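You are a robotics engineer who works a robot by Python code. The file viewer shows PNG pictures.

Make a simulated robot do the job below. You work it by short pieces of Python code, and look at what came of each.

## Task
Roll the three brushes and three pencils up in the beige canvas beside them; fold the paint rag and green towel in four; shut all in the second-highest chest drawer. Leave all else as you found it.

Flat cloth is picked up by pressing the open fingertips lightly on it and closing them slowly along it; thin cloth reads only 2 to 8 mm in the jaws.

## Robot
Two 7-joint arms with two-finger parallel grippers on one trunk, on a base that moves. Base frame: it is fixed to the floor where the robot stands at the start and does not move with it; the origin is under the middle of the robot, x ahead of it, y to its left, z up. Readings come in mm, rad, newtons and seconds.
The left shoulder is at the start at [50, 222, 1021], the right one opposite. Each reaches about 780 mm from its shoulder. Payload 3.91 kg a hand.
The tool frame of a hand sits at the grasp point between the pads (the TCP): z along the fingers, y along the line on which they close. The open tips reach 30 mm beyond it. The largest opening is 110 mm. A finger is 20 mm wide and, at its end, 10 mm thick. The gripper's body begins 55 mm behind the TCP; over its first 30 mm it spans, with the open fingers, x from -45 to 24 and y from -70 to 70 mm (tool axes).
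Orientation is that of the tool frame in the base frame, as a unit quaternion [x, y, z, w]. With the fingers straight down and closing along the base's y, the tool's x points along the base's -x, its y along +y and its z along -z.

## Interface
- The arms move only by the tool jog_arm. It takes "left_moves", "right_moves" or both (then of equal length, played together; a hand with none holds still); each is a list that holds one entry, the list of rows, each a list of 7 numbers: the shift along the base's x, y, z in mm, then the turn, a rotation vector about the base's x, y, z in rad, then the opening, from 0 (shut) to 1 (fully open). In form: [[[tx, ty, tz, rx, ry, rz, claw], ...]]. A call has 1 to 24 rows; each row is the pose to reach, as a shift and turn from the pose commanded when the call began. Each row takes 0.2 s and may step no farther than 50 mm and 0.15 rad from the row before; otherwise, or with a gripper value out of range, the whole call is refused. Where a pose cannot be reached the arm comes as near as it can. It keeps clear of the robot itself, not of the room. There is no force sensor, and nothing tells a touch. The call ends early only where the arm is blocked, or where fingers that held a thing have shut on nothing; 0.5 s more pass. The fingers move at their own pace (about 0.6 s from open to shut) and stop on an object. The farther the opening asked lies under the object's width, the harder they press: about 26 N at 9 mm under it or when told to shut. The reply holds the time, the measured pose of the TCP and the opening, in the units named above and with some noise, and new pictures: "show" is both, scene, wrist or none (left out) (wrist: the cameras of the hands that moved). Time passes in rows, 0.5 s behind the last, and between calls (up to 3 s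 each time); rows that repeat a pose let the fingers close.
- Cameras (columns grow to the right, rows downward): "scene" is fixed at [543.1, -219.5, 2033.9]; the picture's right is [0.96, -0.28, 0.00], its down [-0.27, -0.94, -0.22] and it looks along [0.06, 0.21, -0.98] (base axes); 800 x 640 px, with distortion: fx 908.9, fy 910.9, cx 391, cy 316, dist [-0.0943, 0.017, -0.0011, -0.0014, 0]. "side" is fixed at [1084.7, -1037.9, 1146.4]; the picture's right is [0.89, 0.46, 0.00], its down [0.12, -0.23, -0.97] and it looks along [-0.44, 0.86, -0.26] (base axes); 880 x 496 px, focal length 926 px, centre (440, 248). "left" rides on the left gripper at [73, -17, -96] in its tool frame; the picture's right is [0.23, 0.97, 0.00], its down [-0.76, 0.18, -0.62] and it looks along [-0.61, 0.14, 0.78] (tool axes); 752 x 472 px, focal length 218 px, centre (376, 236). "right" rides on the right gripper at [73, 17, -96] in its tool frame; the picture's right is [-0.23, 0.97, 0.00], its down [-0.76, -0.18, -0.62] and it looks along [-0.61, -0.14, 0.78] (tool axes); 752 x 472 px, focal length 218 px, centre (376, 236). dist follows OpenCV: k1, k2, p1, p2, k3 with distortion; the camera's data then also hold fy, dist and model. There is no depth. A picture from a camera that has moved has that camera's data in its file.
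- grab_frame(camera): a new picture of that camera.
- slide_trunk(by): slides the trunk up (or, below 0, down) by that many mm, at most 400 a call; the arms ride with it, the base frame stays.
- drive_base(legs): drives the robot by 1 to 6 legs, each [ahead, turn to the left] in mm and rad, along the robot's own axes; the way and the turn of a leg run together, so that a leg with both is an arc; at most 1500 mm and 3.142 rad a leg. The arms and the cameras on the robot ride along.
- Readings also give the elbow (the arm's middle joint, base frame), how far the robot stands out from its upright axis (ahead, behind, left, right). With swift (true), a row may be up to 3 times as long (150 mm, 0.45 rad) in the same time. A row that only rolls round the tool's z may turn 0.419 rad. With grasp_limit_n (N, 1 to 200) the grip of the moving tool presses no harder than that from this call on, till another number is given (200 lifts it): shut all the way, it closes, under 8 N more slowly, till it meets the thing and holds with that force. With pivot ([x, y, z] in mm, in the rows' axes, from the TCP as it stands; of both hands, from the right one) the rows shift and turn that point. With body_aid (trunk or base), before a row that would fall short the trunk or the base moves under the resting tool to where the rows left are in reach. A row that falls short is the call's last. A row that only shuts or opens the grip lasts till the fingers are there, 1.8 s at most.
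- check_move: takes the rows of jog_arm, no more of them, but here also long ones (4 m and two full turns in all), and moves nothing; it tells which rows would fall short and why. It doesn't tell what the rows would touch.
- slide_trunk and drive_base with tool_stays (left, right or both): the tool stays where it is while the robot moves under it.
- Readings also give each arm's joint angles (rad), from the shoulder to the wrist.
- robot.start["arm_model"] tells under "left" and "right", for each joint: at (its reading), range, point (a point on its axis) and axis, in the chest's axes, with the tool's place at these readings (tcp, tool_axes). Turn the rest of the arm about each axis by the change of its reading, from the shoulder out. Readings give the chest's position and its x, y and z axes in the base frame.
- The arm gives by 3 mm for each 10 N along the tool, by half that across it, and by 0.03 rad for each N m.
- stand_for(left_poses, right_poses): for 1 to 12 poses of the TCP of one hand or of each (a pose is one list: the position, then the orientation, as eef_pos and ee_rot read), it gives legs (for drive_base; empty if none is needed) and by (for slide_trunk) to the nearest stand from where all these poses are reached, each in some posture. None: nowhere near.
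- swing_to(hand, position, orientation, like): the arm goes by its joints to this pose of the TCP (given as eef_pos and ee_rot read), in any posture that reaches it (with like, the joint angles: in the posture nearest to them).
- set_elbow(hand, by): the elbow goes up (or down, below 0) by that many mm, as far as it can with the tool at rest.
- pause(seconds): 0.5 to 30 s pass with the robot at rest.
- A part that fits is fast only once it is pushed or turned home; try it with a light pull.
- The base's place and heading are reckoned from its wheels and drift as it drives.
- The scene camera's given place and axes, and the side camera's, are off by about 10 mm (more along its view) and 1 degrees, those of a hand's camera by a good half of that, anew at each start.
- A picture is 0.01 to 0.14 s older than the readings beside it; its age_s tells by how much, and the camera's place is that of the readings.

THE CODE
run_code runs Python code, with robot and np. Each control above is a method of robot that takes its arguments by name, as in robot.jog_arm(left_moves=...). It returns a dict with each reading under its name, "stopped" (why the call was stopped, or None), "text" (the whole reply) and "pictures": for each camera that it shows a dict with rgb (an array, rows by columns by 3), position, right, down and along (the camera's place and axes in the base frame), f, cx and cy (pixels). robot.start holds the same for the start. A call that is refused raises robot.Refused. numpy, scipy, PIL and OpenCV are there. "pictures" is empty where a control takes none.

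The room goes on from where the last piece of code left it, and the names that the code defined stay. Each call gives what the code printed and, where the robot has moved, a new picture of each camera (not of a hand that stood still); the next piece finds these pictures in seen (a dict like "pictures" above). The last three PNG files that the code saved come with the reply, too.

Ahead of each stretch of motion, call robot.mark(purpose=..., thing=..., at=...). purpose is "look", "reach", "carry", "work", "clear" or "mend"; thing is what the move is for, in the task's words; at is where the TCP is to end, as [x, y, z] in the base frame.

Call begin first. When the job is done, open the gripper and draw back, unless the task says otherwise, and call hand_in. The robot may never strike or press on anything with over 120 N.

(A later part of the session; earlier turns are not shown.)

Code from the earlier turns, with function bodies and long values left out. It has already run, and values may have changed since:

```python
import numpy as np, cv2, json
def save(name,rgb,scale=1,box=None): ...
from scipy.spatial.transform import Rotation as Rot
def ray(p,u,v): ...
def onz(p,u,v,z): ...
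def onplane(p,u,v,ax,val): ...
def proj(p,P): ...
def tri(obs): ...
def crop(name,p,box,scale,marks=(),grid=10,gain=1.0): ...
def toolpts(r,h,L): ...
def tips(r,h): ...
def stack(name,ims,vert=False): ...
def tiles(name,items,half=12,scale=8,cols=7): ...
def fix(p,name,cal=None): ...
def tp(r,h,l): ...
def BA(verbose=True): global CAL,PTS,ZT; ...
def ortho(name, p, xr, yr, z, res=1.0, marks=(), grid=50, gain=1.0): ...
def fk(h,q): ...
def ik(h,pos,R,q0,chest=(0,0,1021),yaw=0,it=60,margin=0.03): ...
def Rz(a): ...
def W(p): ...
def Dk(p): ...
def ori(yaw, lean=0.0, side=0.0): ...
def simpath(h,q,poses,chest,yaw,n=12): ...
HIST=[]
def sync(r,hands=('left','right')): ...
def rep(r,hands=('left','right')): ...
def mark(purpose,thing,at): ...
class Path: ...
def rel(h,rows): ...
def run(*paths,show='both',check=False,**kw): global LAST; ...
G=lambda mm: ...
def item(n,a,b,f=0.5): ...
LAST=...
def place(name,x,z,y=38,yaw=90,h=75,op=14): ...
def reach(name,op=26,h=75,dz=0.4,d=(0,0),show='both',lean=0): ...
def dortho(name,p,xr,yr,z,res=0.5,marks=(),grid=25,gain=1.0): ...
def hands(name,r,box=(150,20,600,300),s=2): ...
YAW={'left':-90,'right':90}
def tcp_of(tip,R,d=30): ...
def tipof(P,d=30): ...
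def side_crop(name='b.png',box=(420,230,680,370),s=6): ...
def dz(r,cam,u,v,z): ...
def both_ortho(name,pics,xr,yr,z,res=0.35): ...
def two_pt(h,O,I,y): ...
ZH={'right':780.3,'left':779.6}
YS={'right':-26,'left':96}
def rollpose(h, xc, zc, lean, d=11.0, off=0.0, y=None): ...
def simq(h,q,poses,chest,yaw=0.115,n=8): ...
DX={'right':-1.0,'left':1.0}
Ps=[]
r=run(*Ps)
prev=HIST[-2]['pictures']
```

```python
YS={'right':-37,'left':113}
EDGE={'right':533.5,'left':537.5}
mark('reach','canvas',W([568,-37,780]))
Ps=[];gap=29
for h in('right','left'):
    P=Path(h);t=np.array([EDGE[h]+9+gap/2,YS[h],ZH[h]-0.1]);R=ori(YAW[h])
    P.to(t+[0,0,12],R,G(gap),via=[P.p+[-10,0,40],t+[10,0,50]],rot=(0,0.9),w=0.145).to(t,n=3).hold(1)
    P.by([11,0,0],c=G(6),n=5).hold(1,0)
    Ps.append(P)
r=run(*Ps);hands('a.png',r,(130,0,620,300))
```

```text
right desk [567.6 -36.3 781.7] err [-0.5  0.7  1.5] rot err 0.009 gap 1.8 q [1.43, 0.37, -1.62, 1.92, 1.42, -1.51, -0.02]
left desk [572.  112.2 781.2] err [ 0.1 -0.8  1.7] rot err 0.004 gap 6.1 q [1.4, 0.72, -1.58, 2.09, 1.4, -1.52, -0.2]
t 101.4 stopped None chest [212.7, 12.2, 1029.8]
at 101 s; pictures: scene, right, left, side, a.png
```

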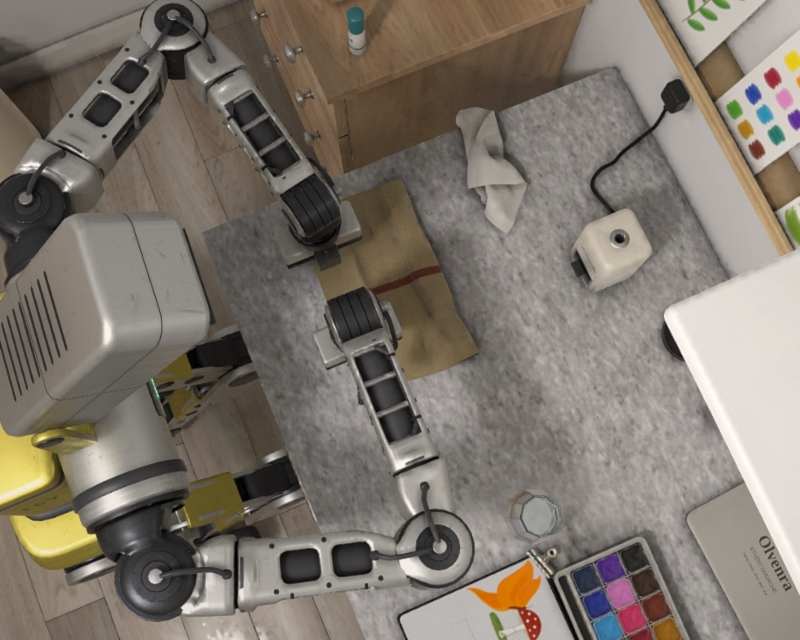

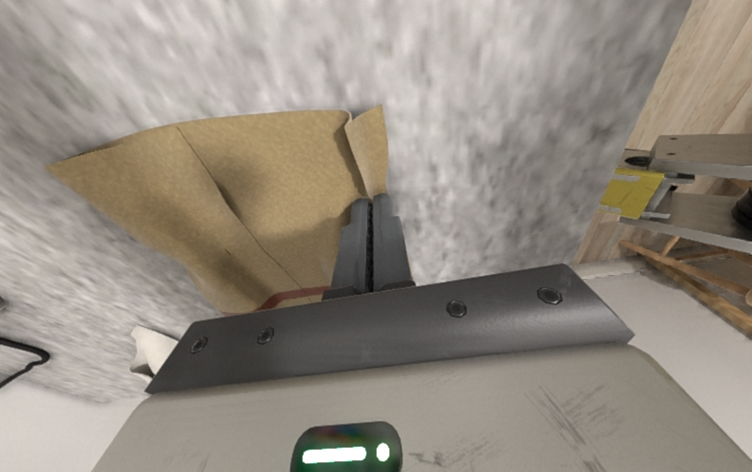

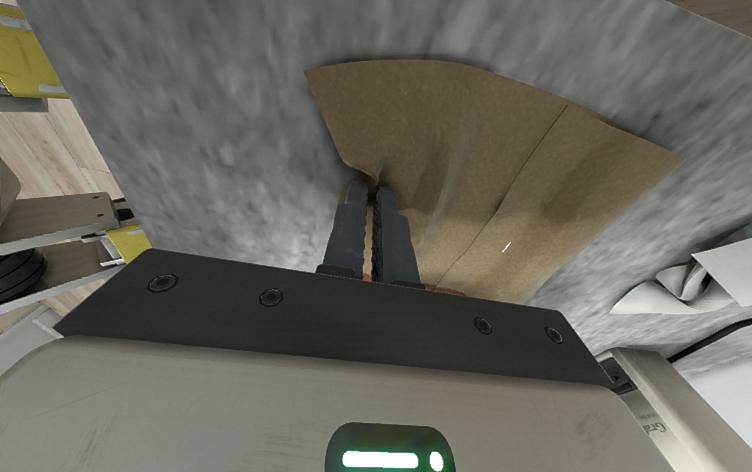

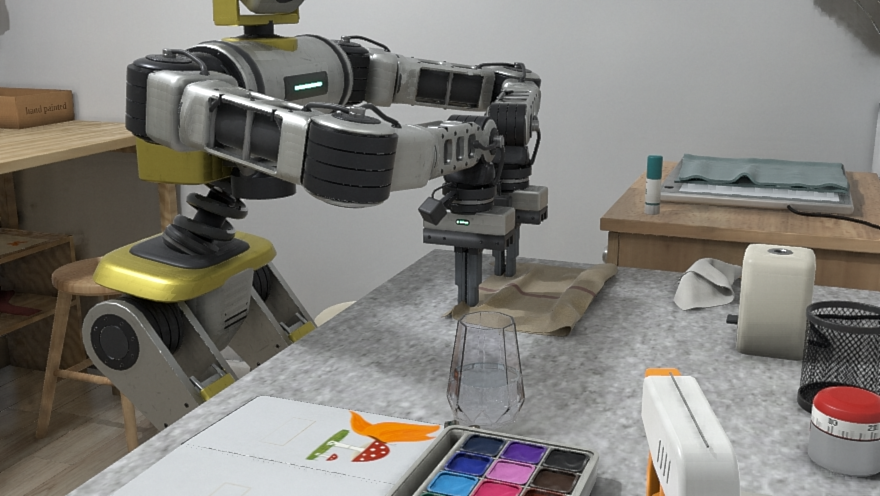

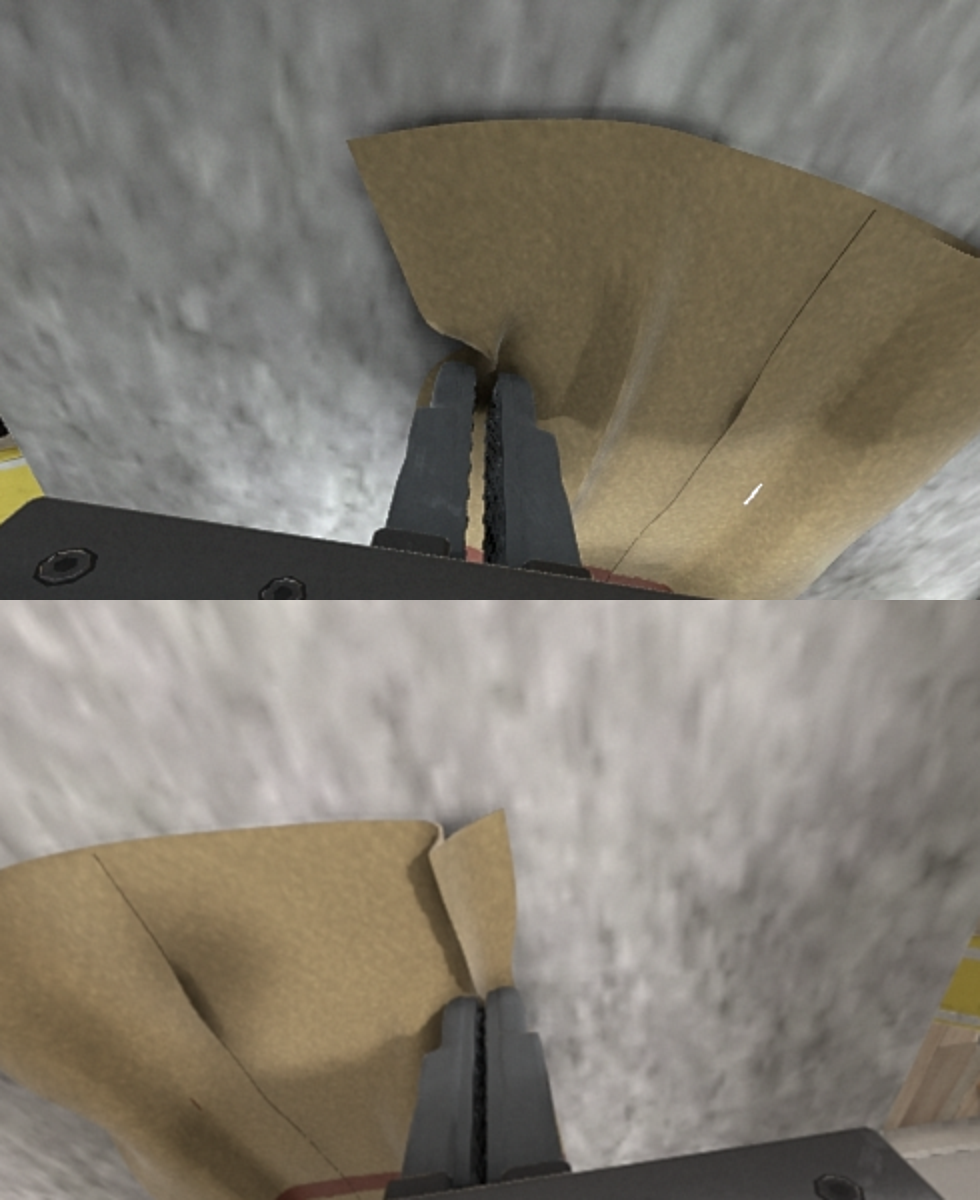

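```python
mark('work','canvas',W([660,-37,850]))
Ps=[]
for h in('right','left'):
    P=Path(h);P.to([660,YS[h],ZH[h]+72],via=[P.p+[22,0,62]],v=20);Ps.append(P)
r=run(*Ps);hands('a.png',r,(130,0,620,300));g=side_crop(box=(440,200,700,370))
```

```text
right desk [660.  -37.  852.8] err [0.  0.  0.5] rot err 0.01 gap 1.8 q [1.57, 0.3, -1.52, 1.56, 1.58, -1.61, -0.32]
left desk [659.5 112.5 851.8] err [-0.4 -0.5  0.2] rot err 0.006 gap 1.8 q [1.55, 0.61, -1.5, 1.74, 1.57, -1.64, -0.45]
t 103.3 stopped None chest [212.8, 12.3, 1026.7]
at 103 s; pictures: scene, right, left, side, a.png, b.png
```

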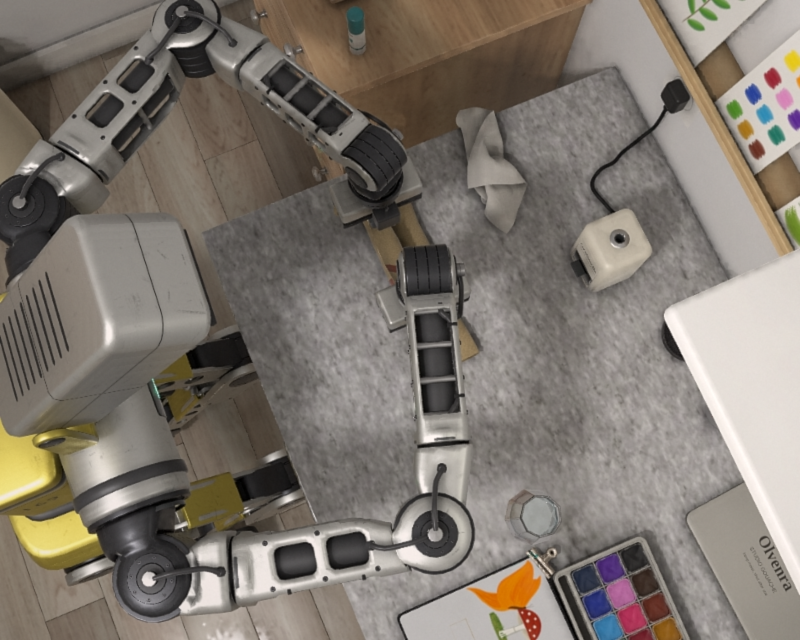

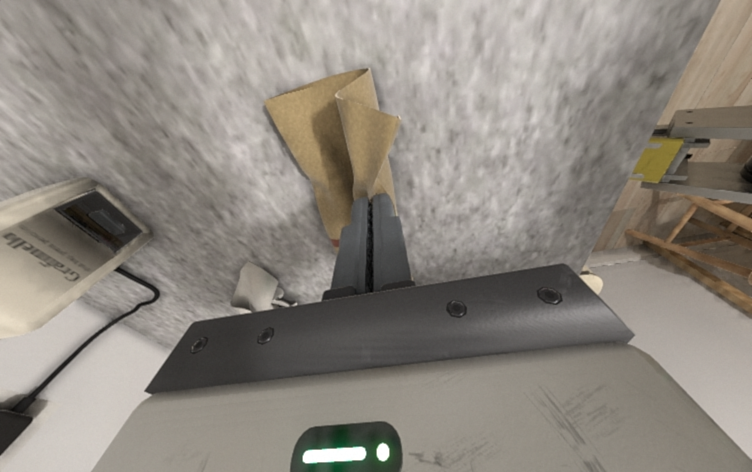

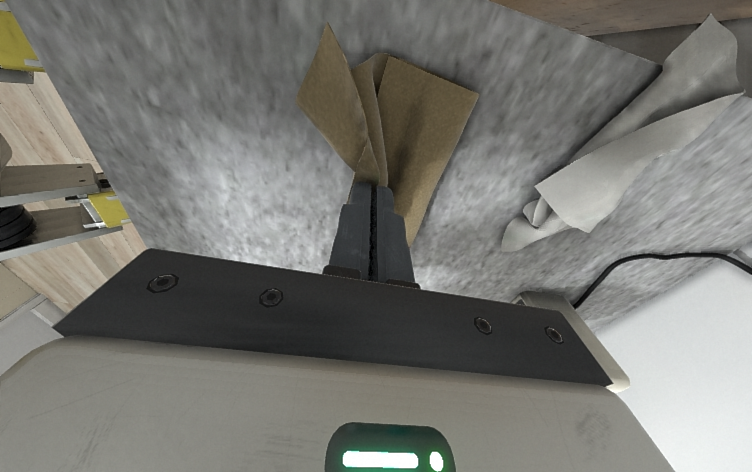

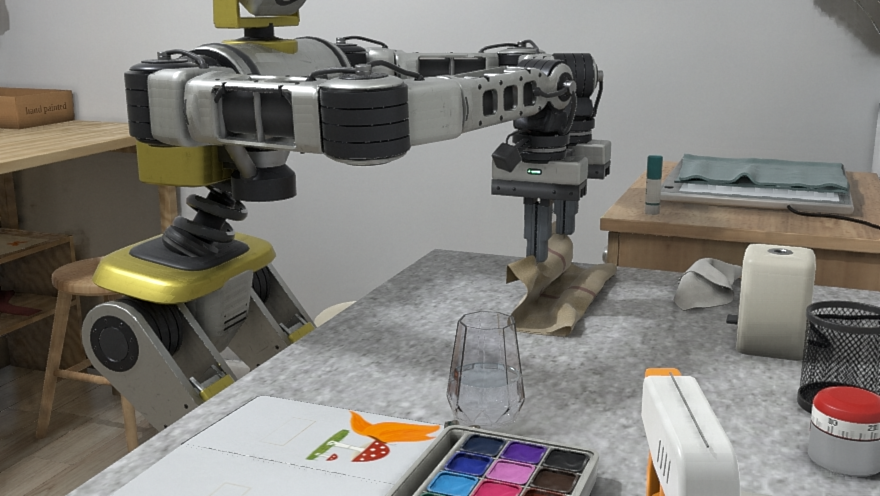

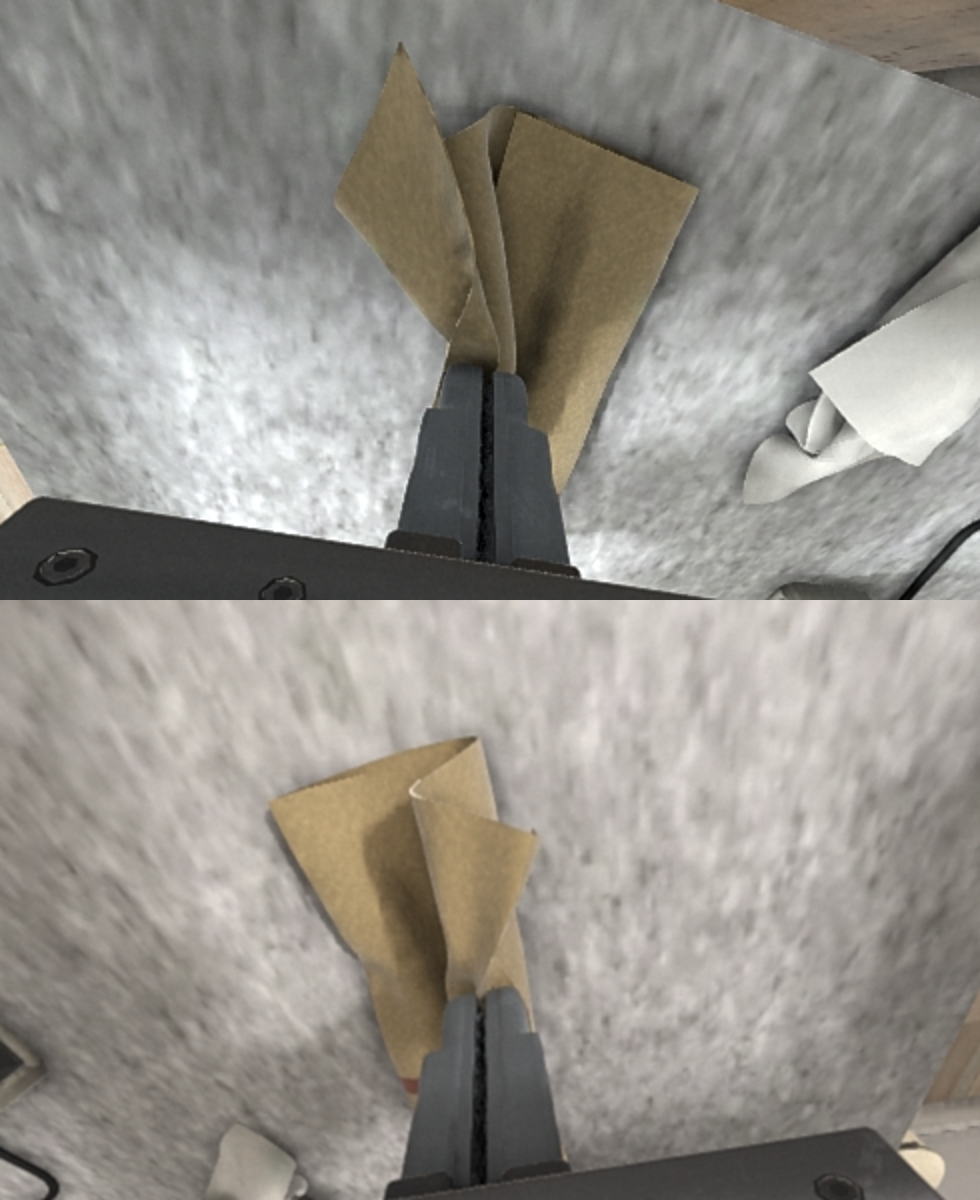

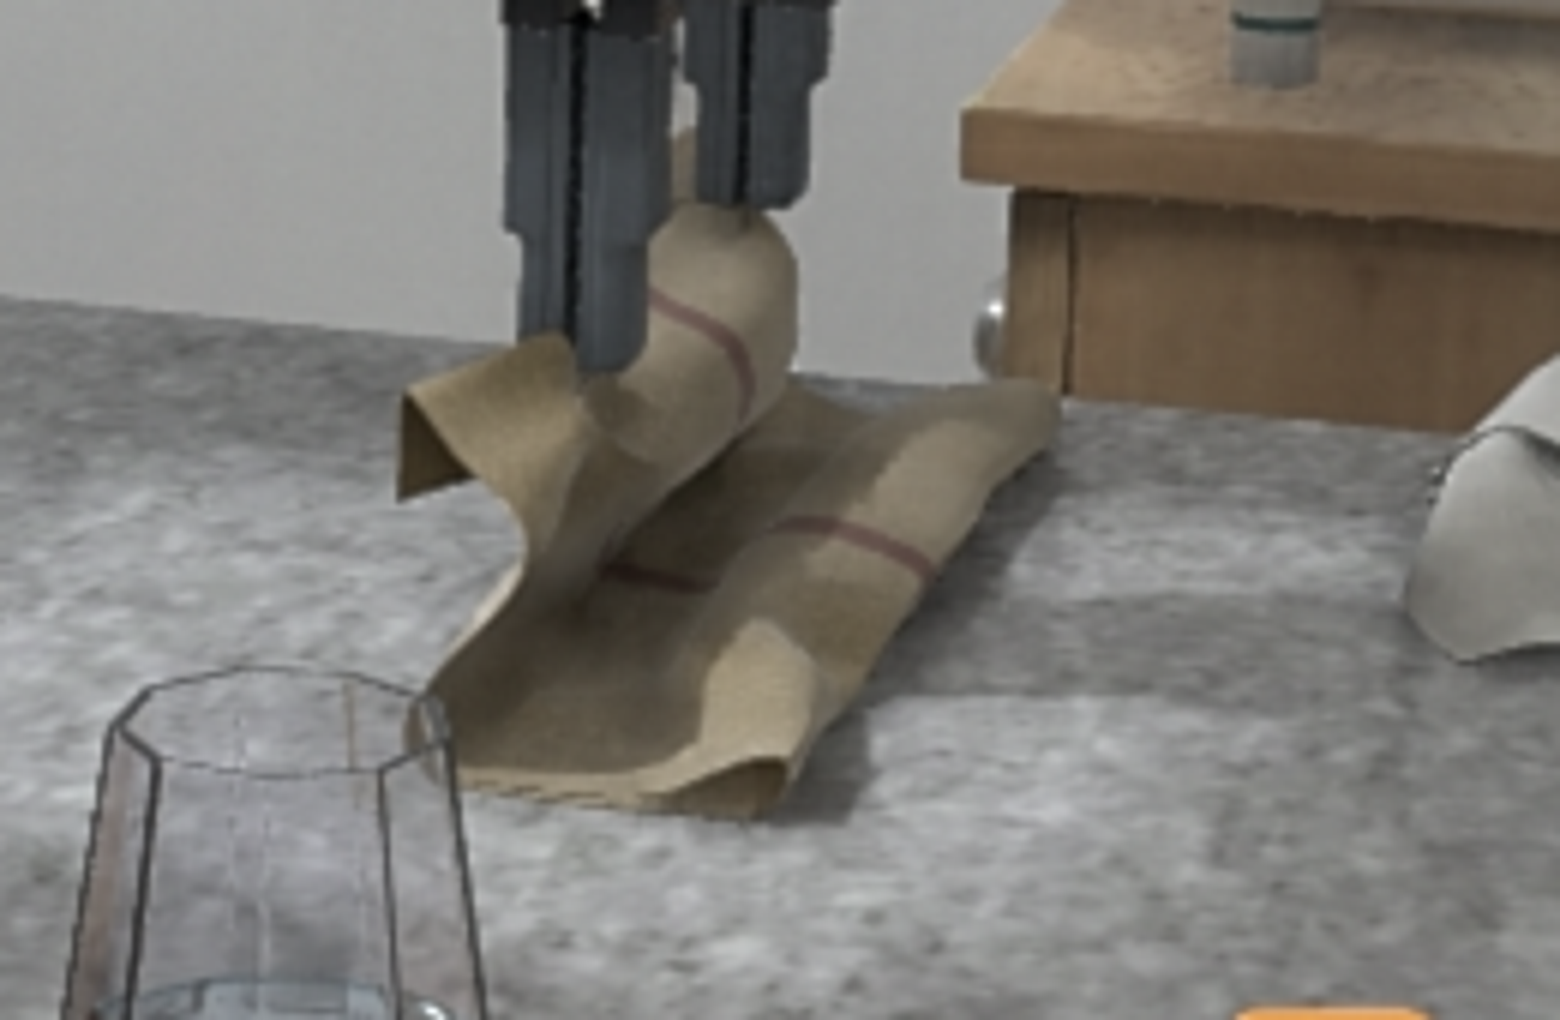

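```python
mark('work','canvas',W([768,-37,800]))
Ps=[]
for h,e in(('right',0),('left',8)):
    P=Path(h);P.to([768+e,YS[h],ZH[h]+22],via=[[690+e/2,YS[h],ZH[h]+112+e/2],[758+e,YS[h],ZH[h]+85+e/2]],n=10);Ps.append(P)
r=run(*Ps);hands('a.png',r,(130,0,620,300));g=side_crop(box=(480,220,740,370))
both_ortho('c.png',r['pictures'],(640,810),(-140,220),760,0.3)
```

```text
right desk [768.3 -36.5 802.1] err [ 0.3  0.5 -0.2] rot err 0.009 gap 1.8 q [1.48, 0.07, -1.54, 0.9, 1.49, -1.53, -0.74]
left desk [775.8 113.2 801.8] err [-0.2  0.1  0.2] rot err 0.003 gap 1.8 q [1.48, 0.35, -1.53, 1.08, 1.49, -1.54, -0.84]
t 105.9 stopped None chest [212.8, 12.2, 1029.5]
at 106 s; pictures: scene, right, left, side, a.png, b.png, c.png
```

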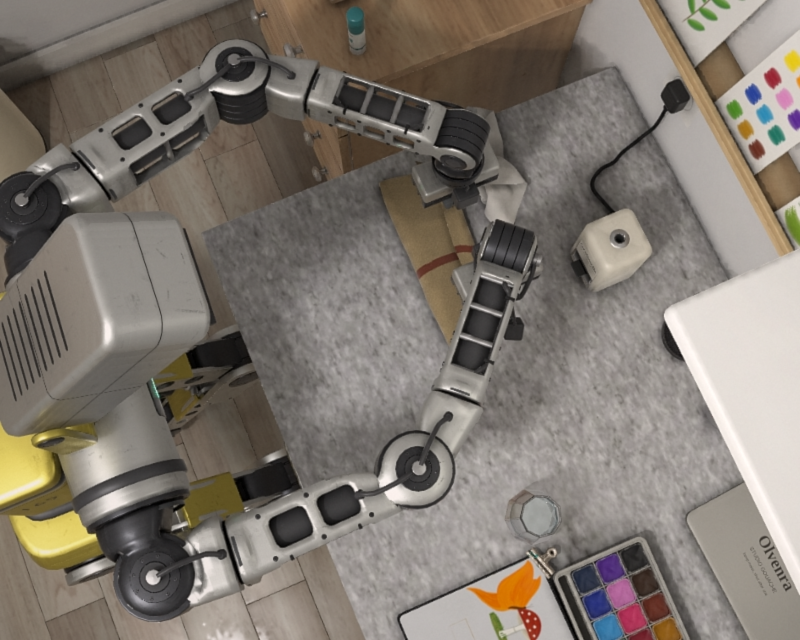

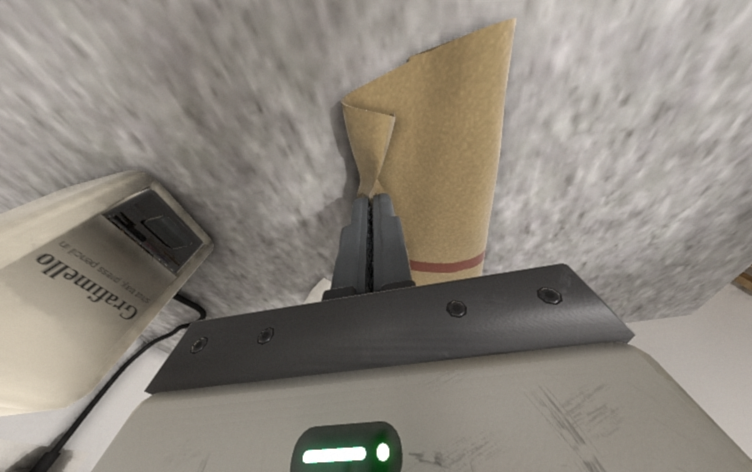

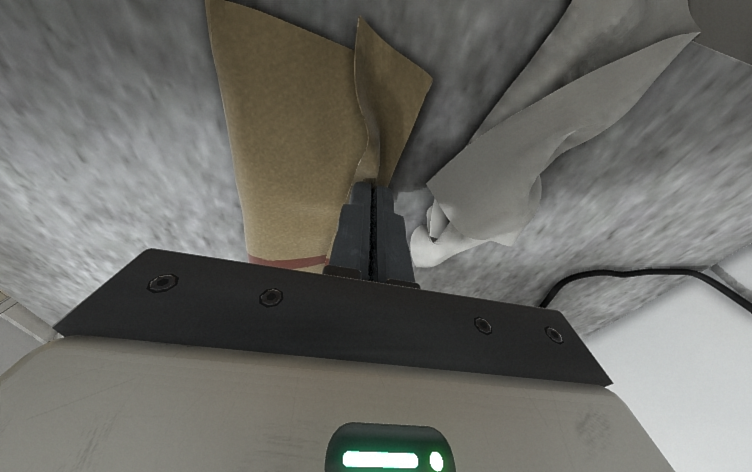

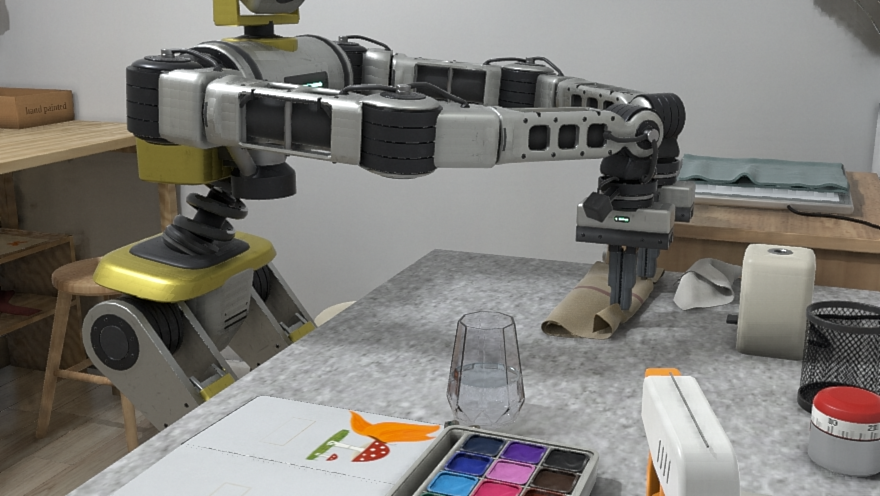

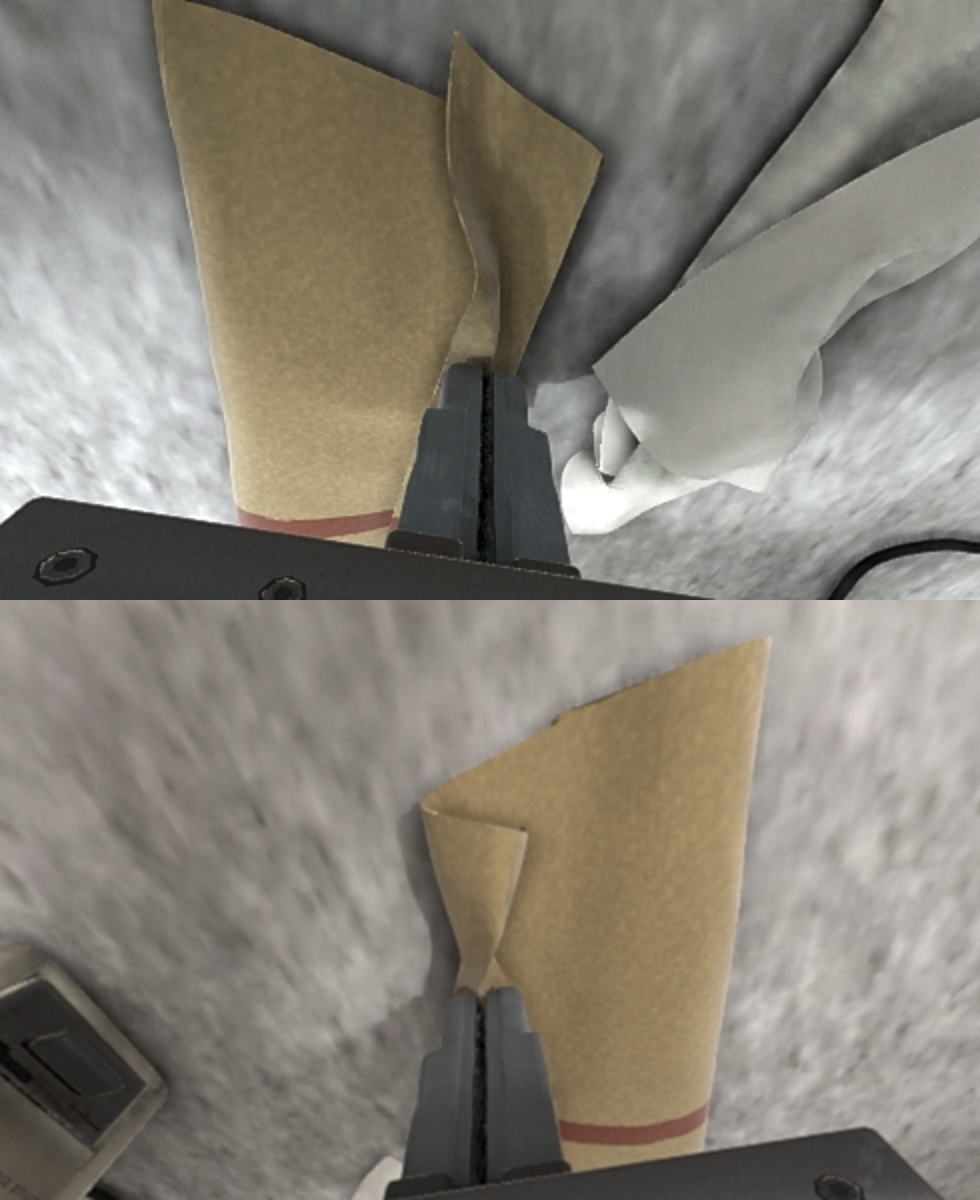

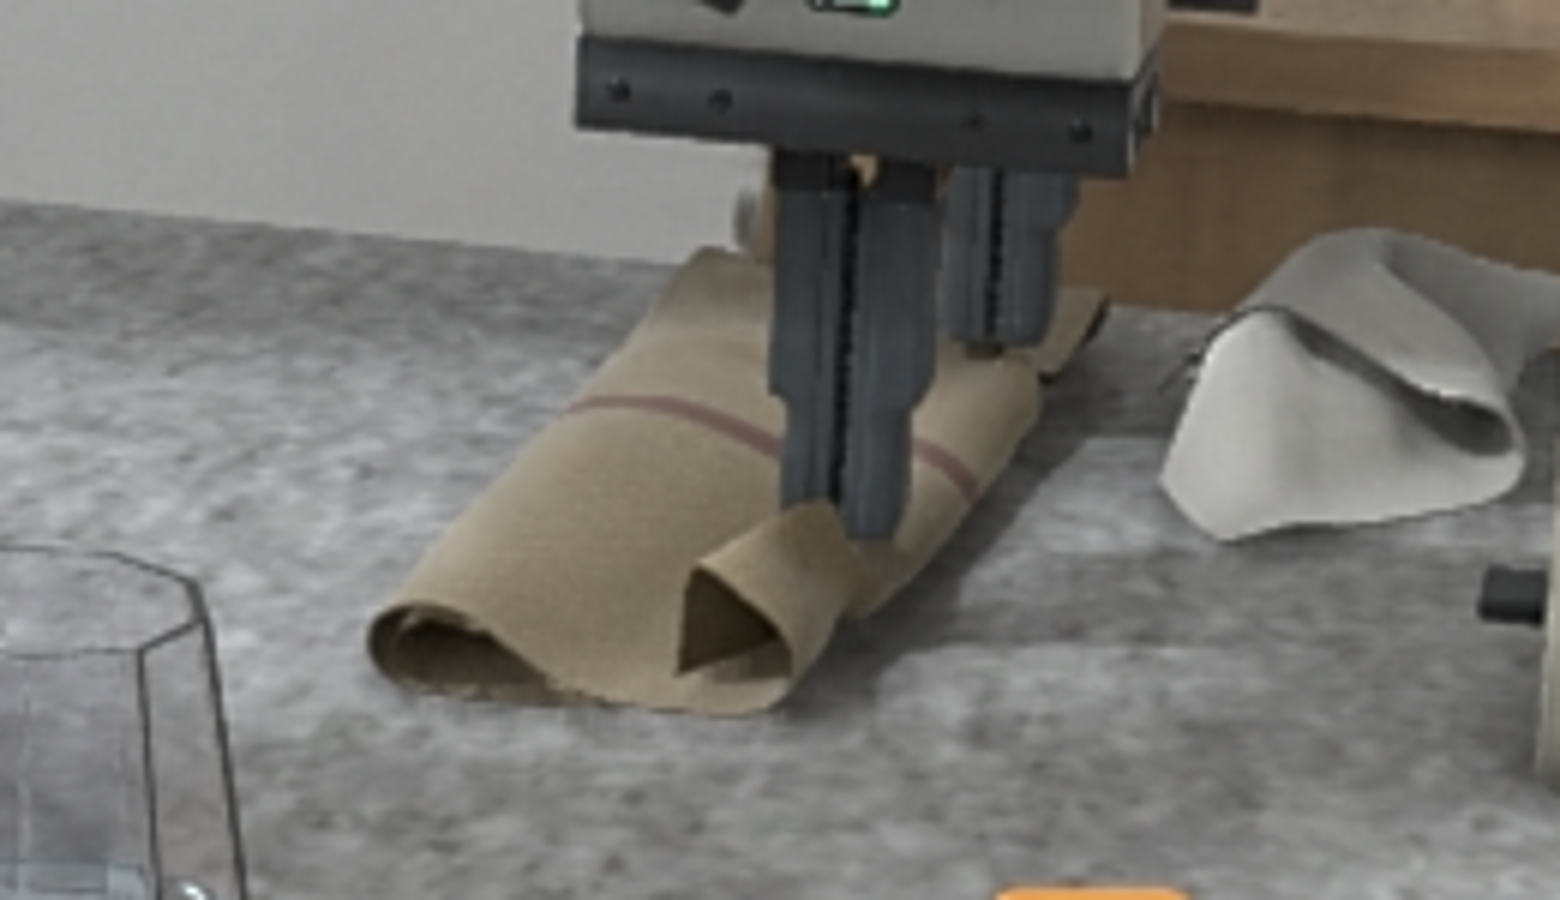

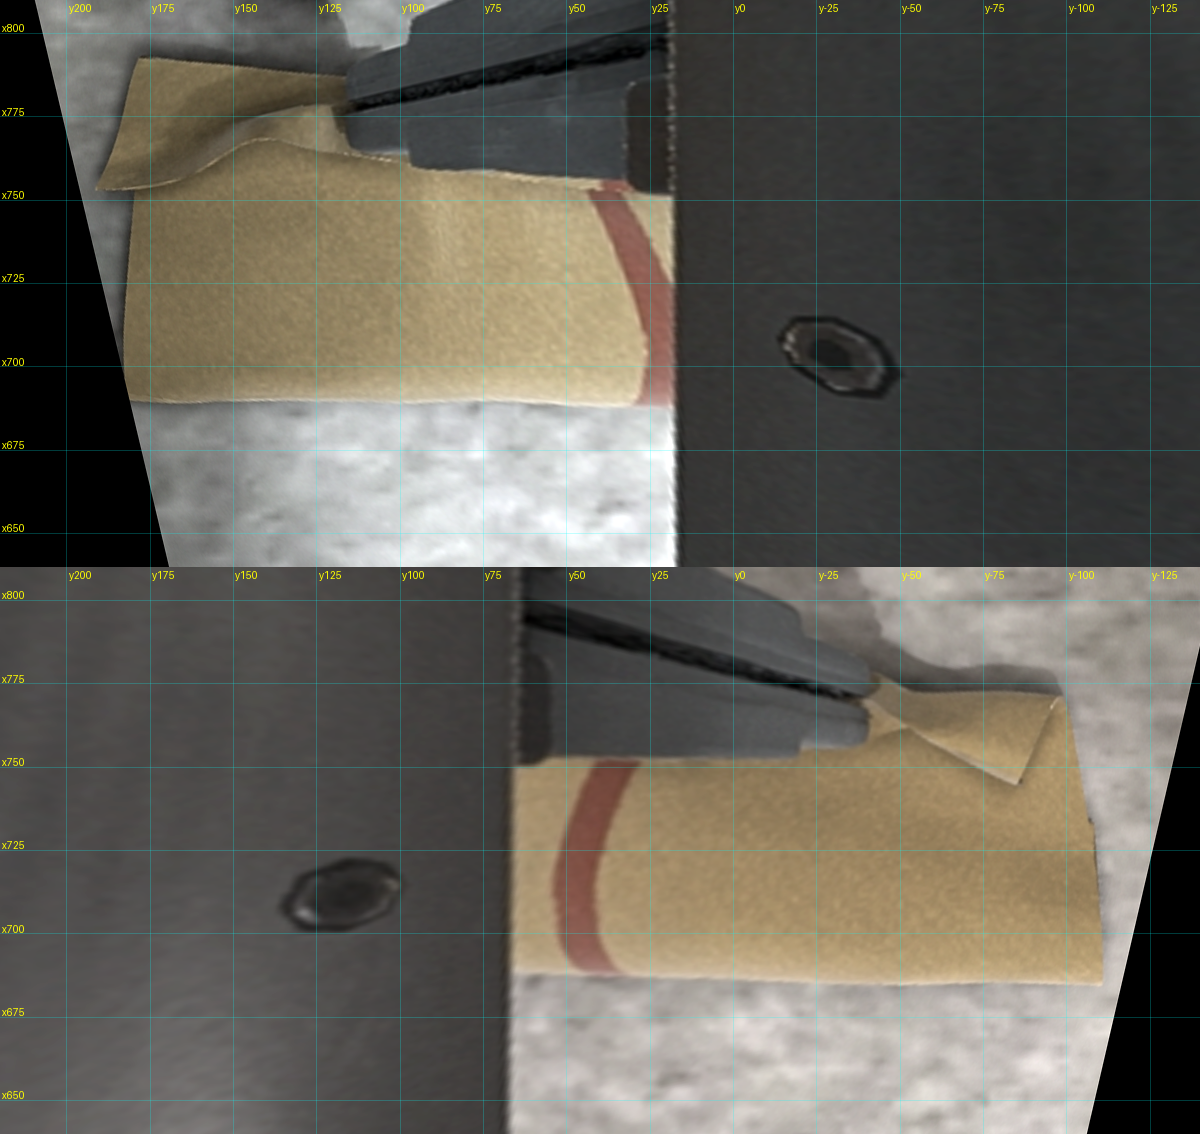

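```python
mark('clear','canvas',W([786,-37,815]))
Ps=[]
for h in('right','left'):
    P=Path(h);P.by([6,0,-11],n=2).hold(1,G(14)).by([12,0,22],n=3);Ps.append(P)
r=run(*Ps,show=None)
YS={'right':-22,'left':96}
mark('reach','canvas',W([712,-22,845]))
Ps=[]
for h in('right','left'):
    P=Path(h);P.to([712,YS[h],842],c=G(70),via=[P.p+[0,0,45]],cl=(0.4,1),n=5);Ps.append(P)
r=run(*Ps);hands('a.png',r,(130,0,620,300));g=side_crop(box=(480,220,740,370))
both_ortho('c.png',r['pictures'],(660,830),(-140,220),758,0.3)
```

```text
right desk [786.2 -36.6 813.9] err [0.1 0.4 0.6] rot err 0.007 gap 13.7 q [1.5, -0.01, -1.52, 0.72, 1.49, -1.56, -0.84]
left desk [794.2 112.6 812.7] err [ 0.2 -0.4  0.1] rot err 0.006 gap 13.7 q [1.49, 0.28, -1.51, 0.94, 1.49, -1.56, -0.92]
t 108.0 stopped None chest [213.0, 12.3, 1029.5]
right desk [711.7 -22.  841.9] err [-0.3 -0.1 -0.1] rot err 0.003 gap 69.8 q [1.54, 0.17, -1.52, 1.26, 1.53, -1.61, -0.48]
left desk [711.5  96.  841.8] err [-0.4 -0.1 -0.2] rot err 0.006 gap 70.2 q [1.53, 0.48, -1.51, 1.47, 1.53, -1.61, -0.58]
t 109.6 stopped None chest [213.0, 12.3, 1029.3]
at 110 s; pictures: scene, right, left, side, a.png, b.png, c.png
```

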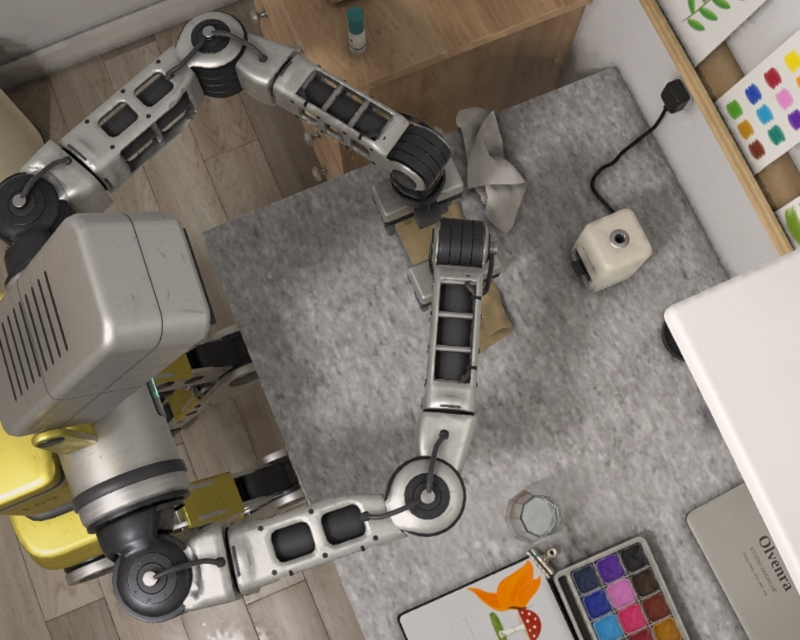

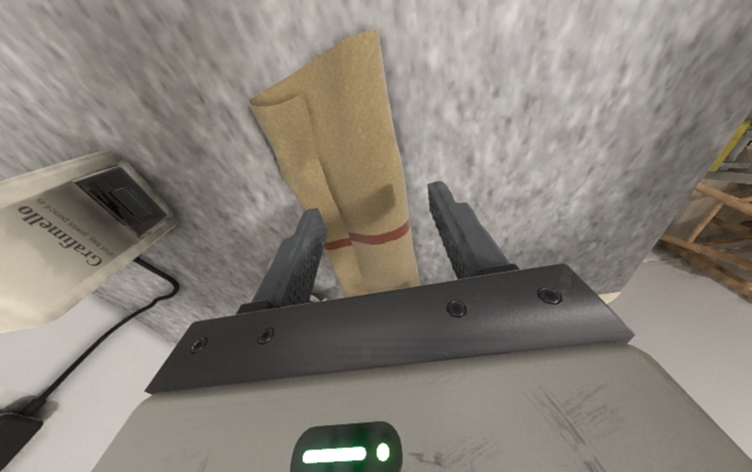

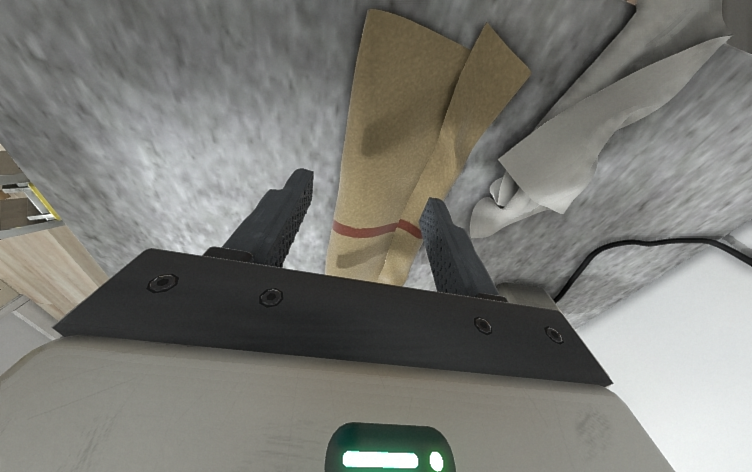

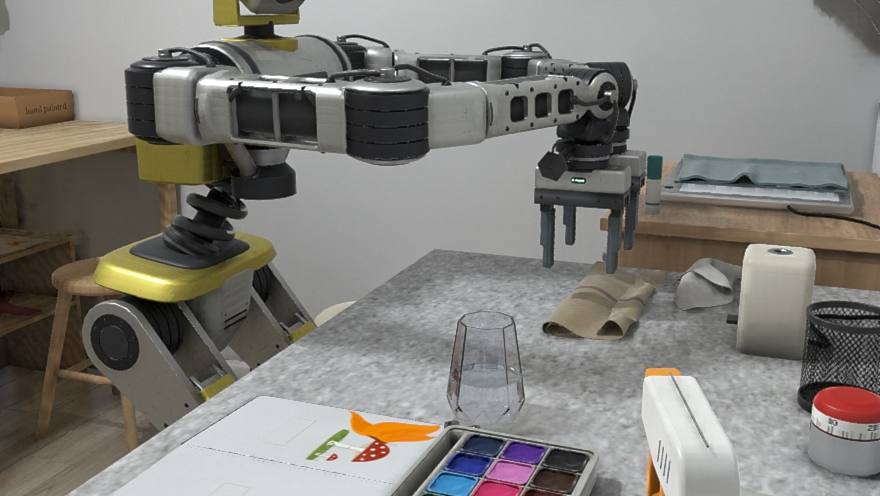

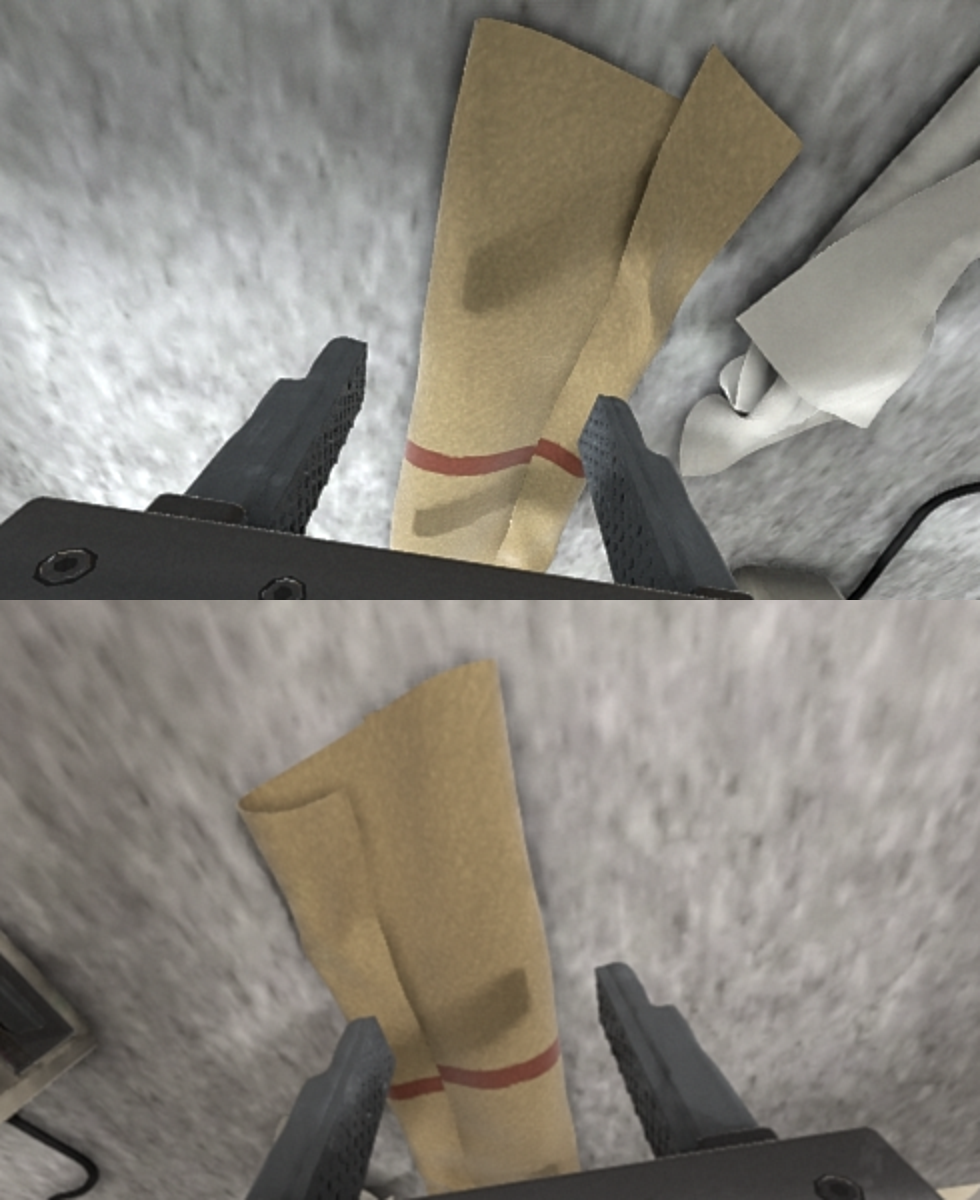

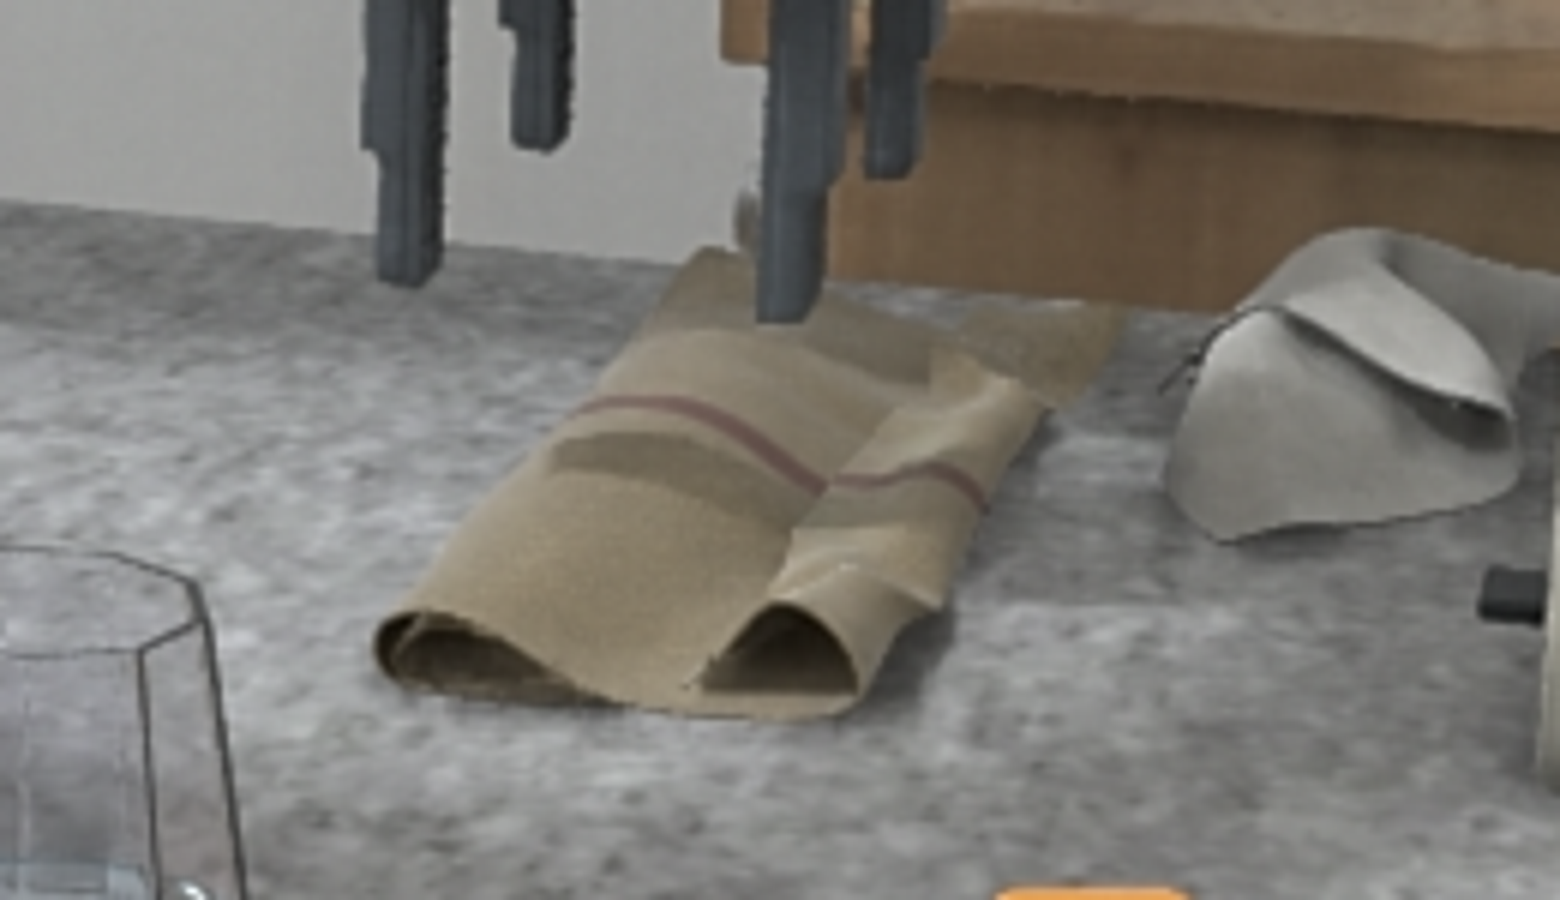

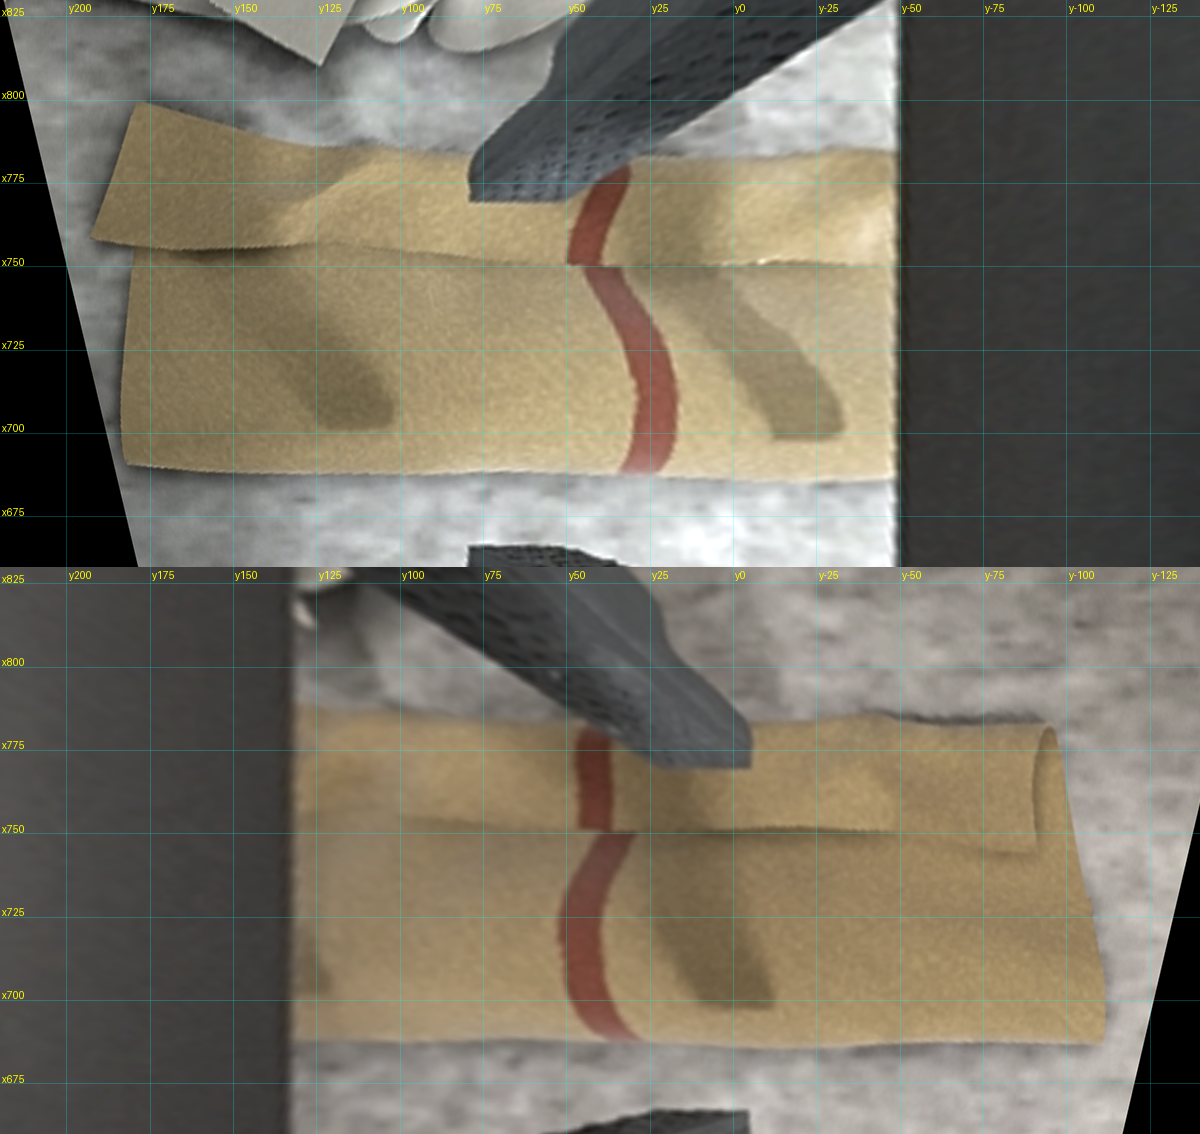

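```python
mark('reach','canvas roll',W([711,-22,782]))
Ps=[]
for h in('right','left'):
    P=Path(h);P.to([711,YS[h],ZH[h]+14],c=G(61),n=3).to([711,YS[h],ZH[h]+1.7],n=3)
    P.to(c=G(16),n=9).hold(1,0).hold(1)
    Ps.append(P)
r=run(*Ps,grasp_limit_n=14);hands('a.png',r,(130,0,620,300));g=side_crop(box=(480,220,740,370))
```

```text
right desk [711.  -21.8 782.6] err [-0.   0.2  0.6] rot err 0.003 gap 14.8 q [1.45, 0.17, -1.58, 1.24, 1.47, -1.5, -0.49]
left desk [711.5  96.3 782.3] err [0.4 0.4 1. ] rot err 0.005 gap 15.1 q [1.43, 0.47, -1.55, 1.44, 1.44, -1.52, -0.59]
t 119.7 stopped None chest [212.8, 12.2, 1030.2]
at 121 s; pictures: scene, right, left, side, a.png, b.png
```

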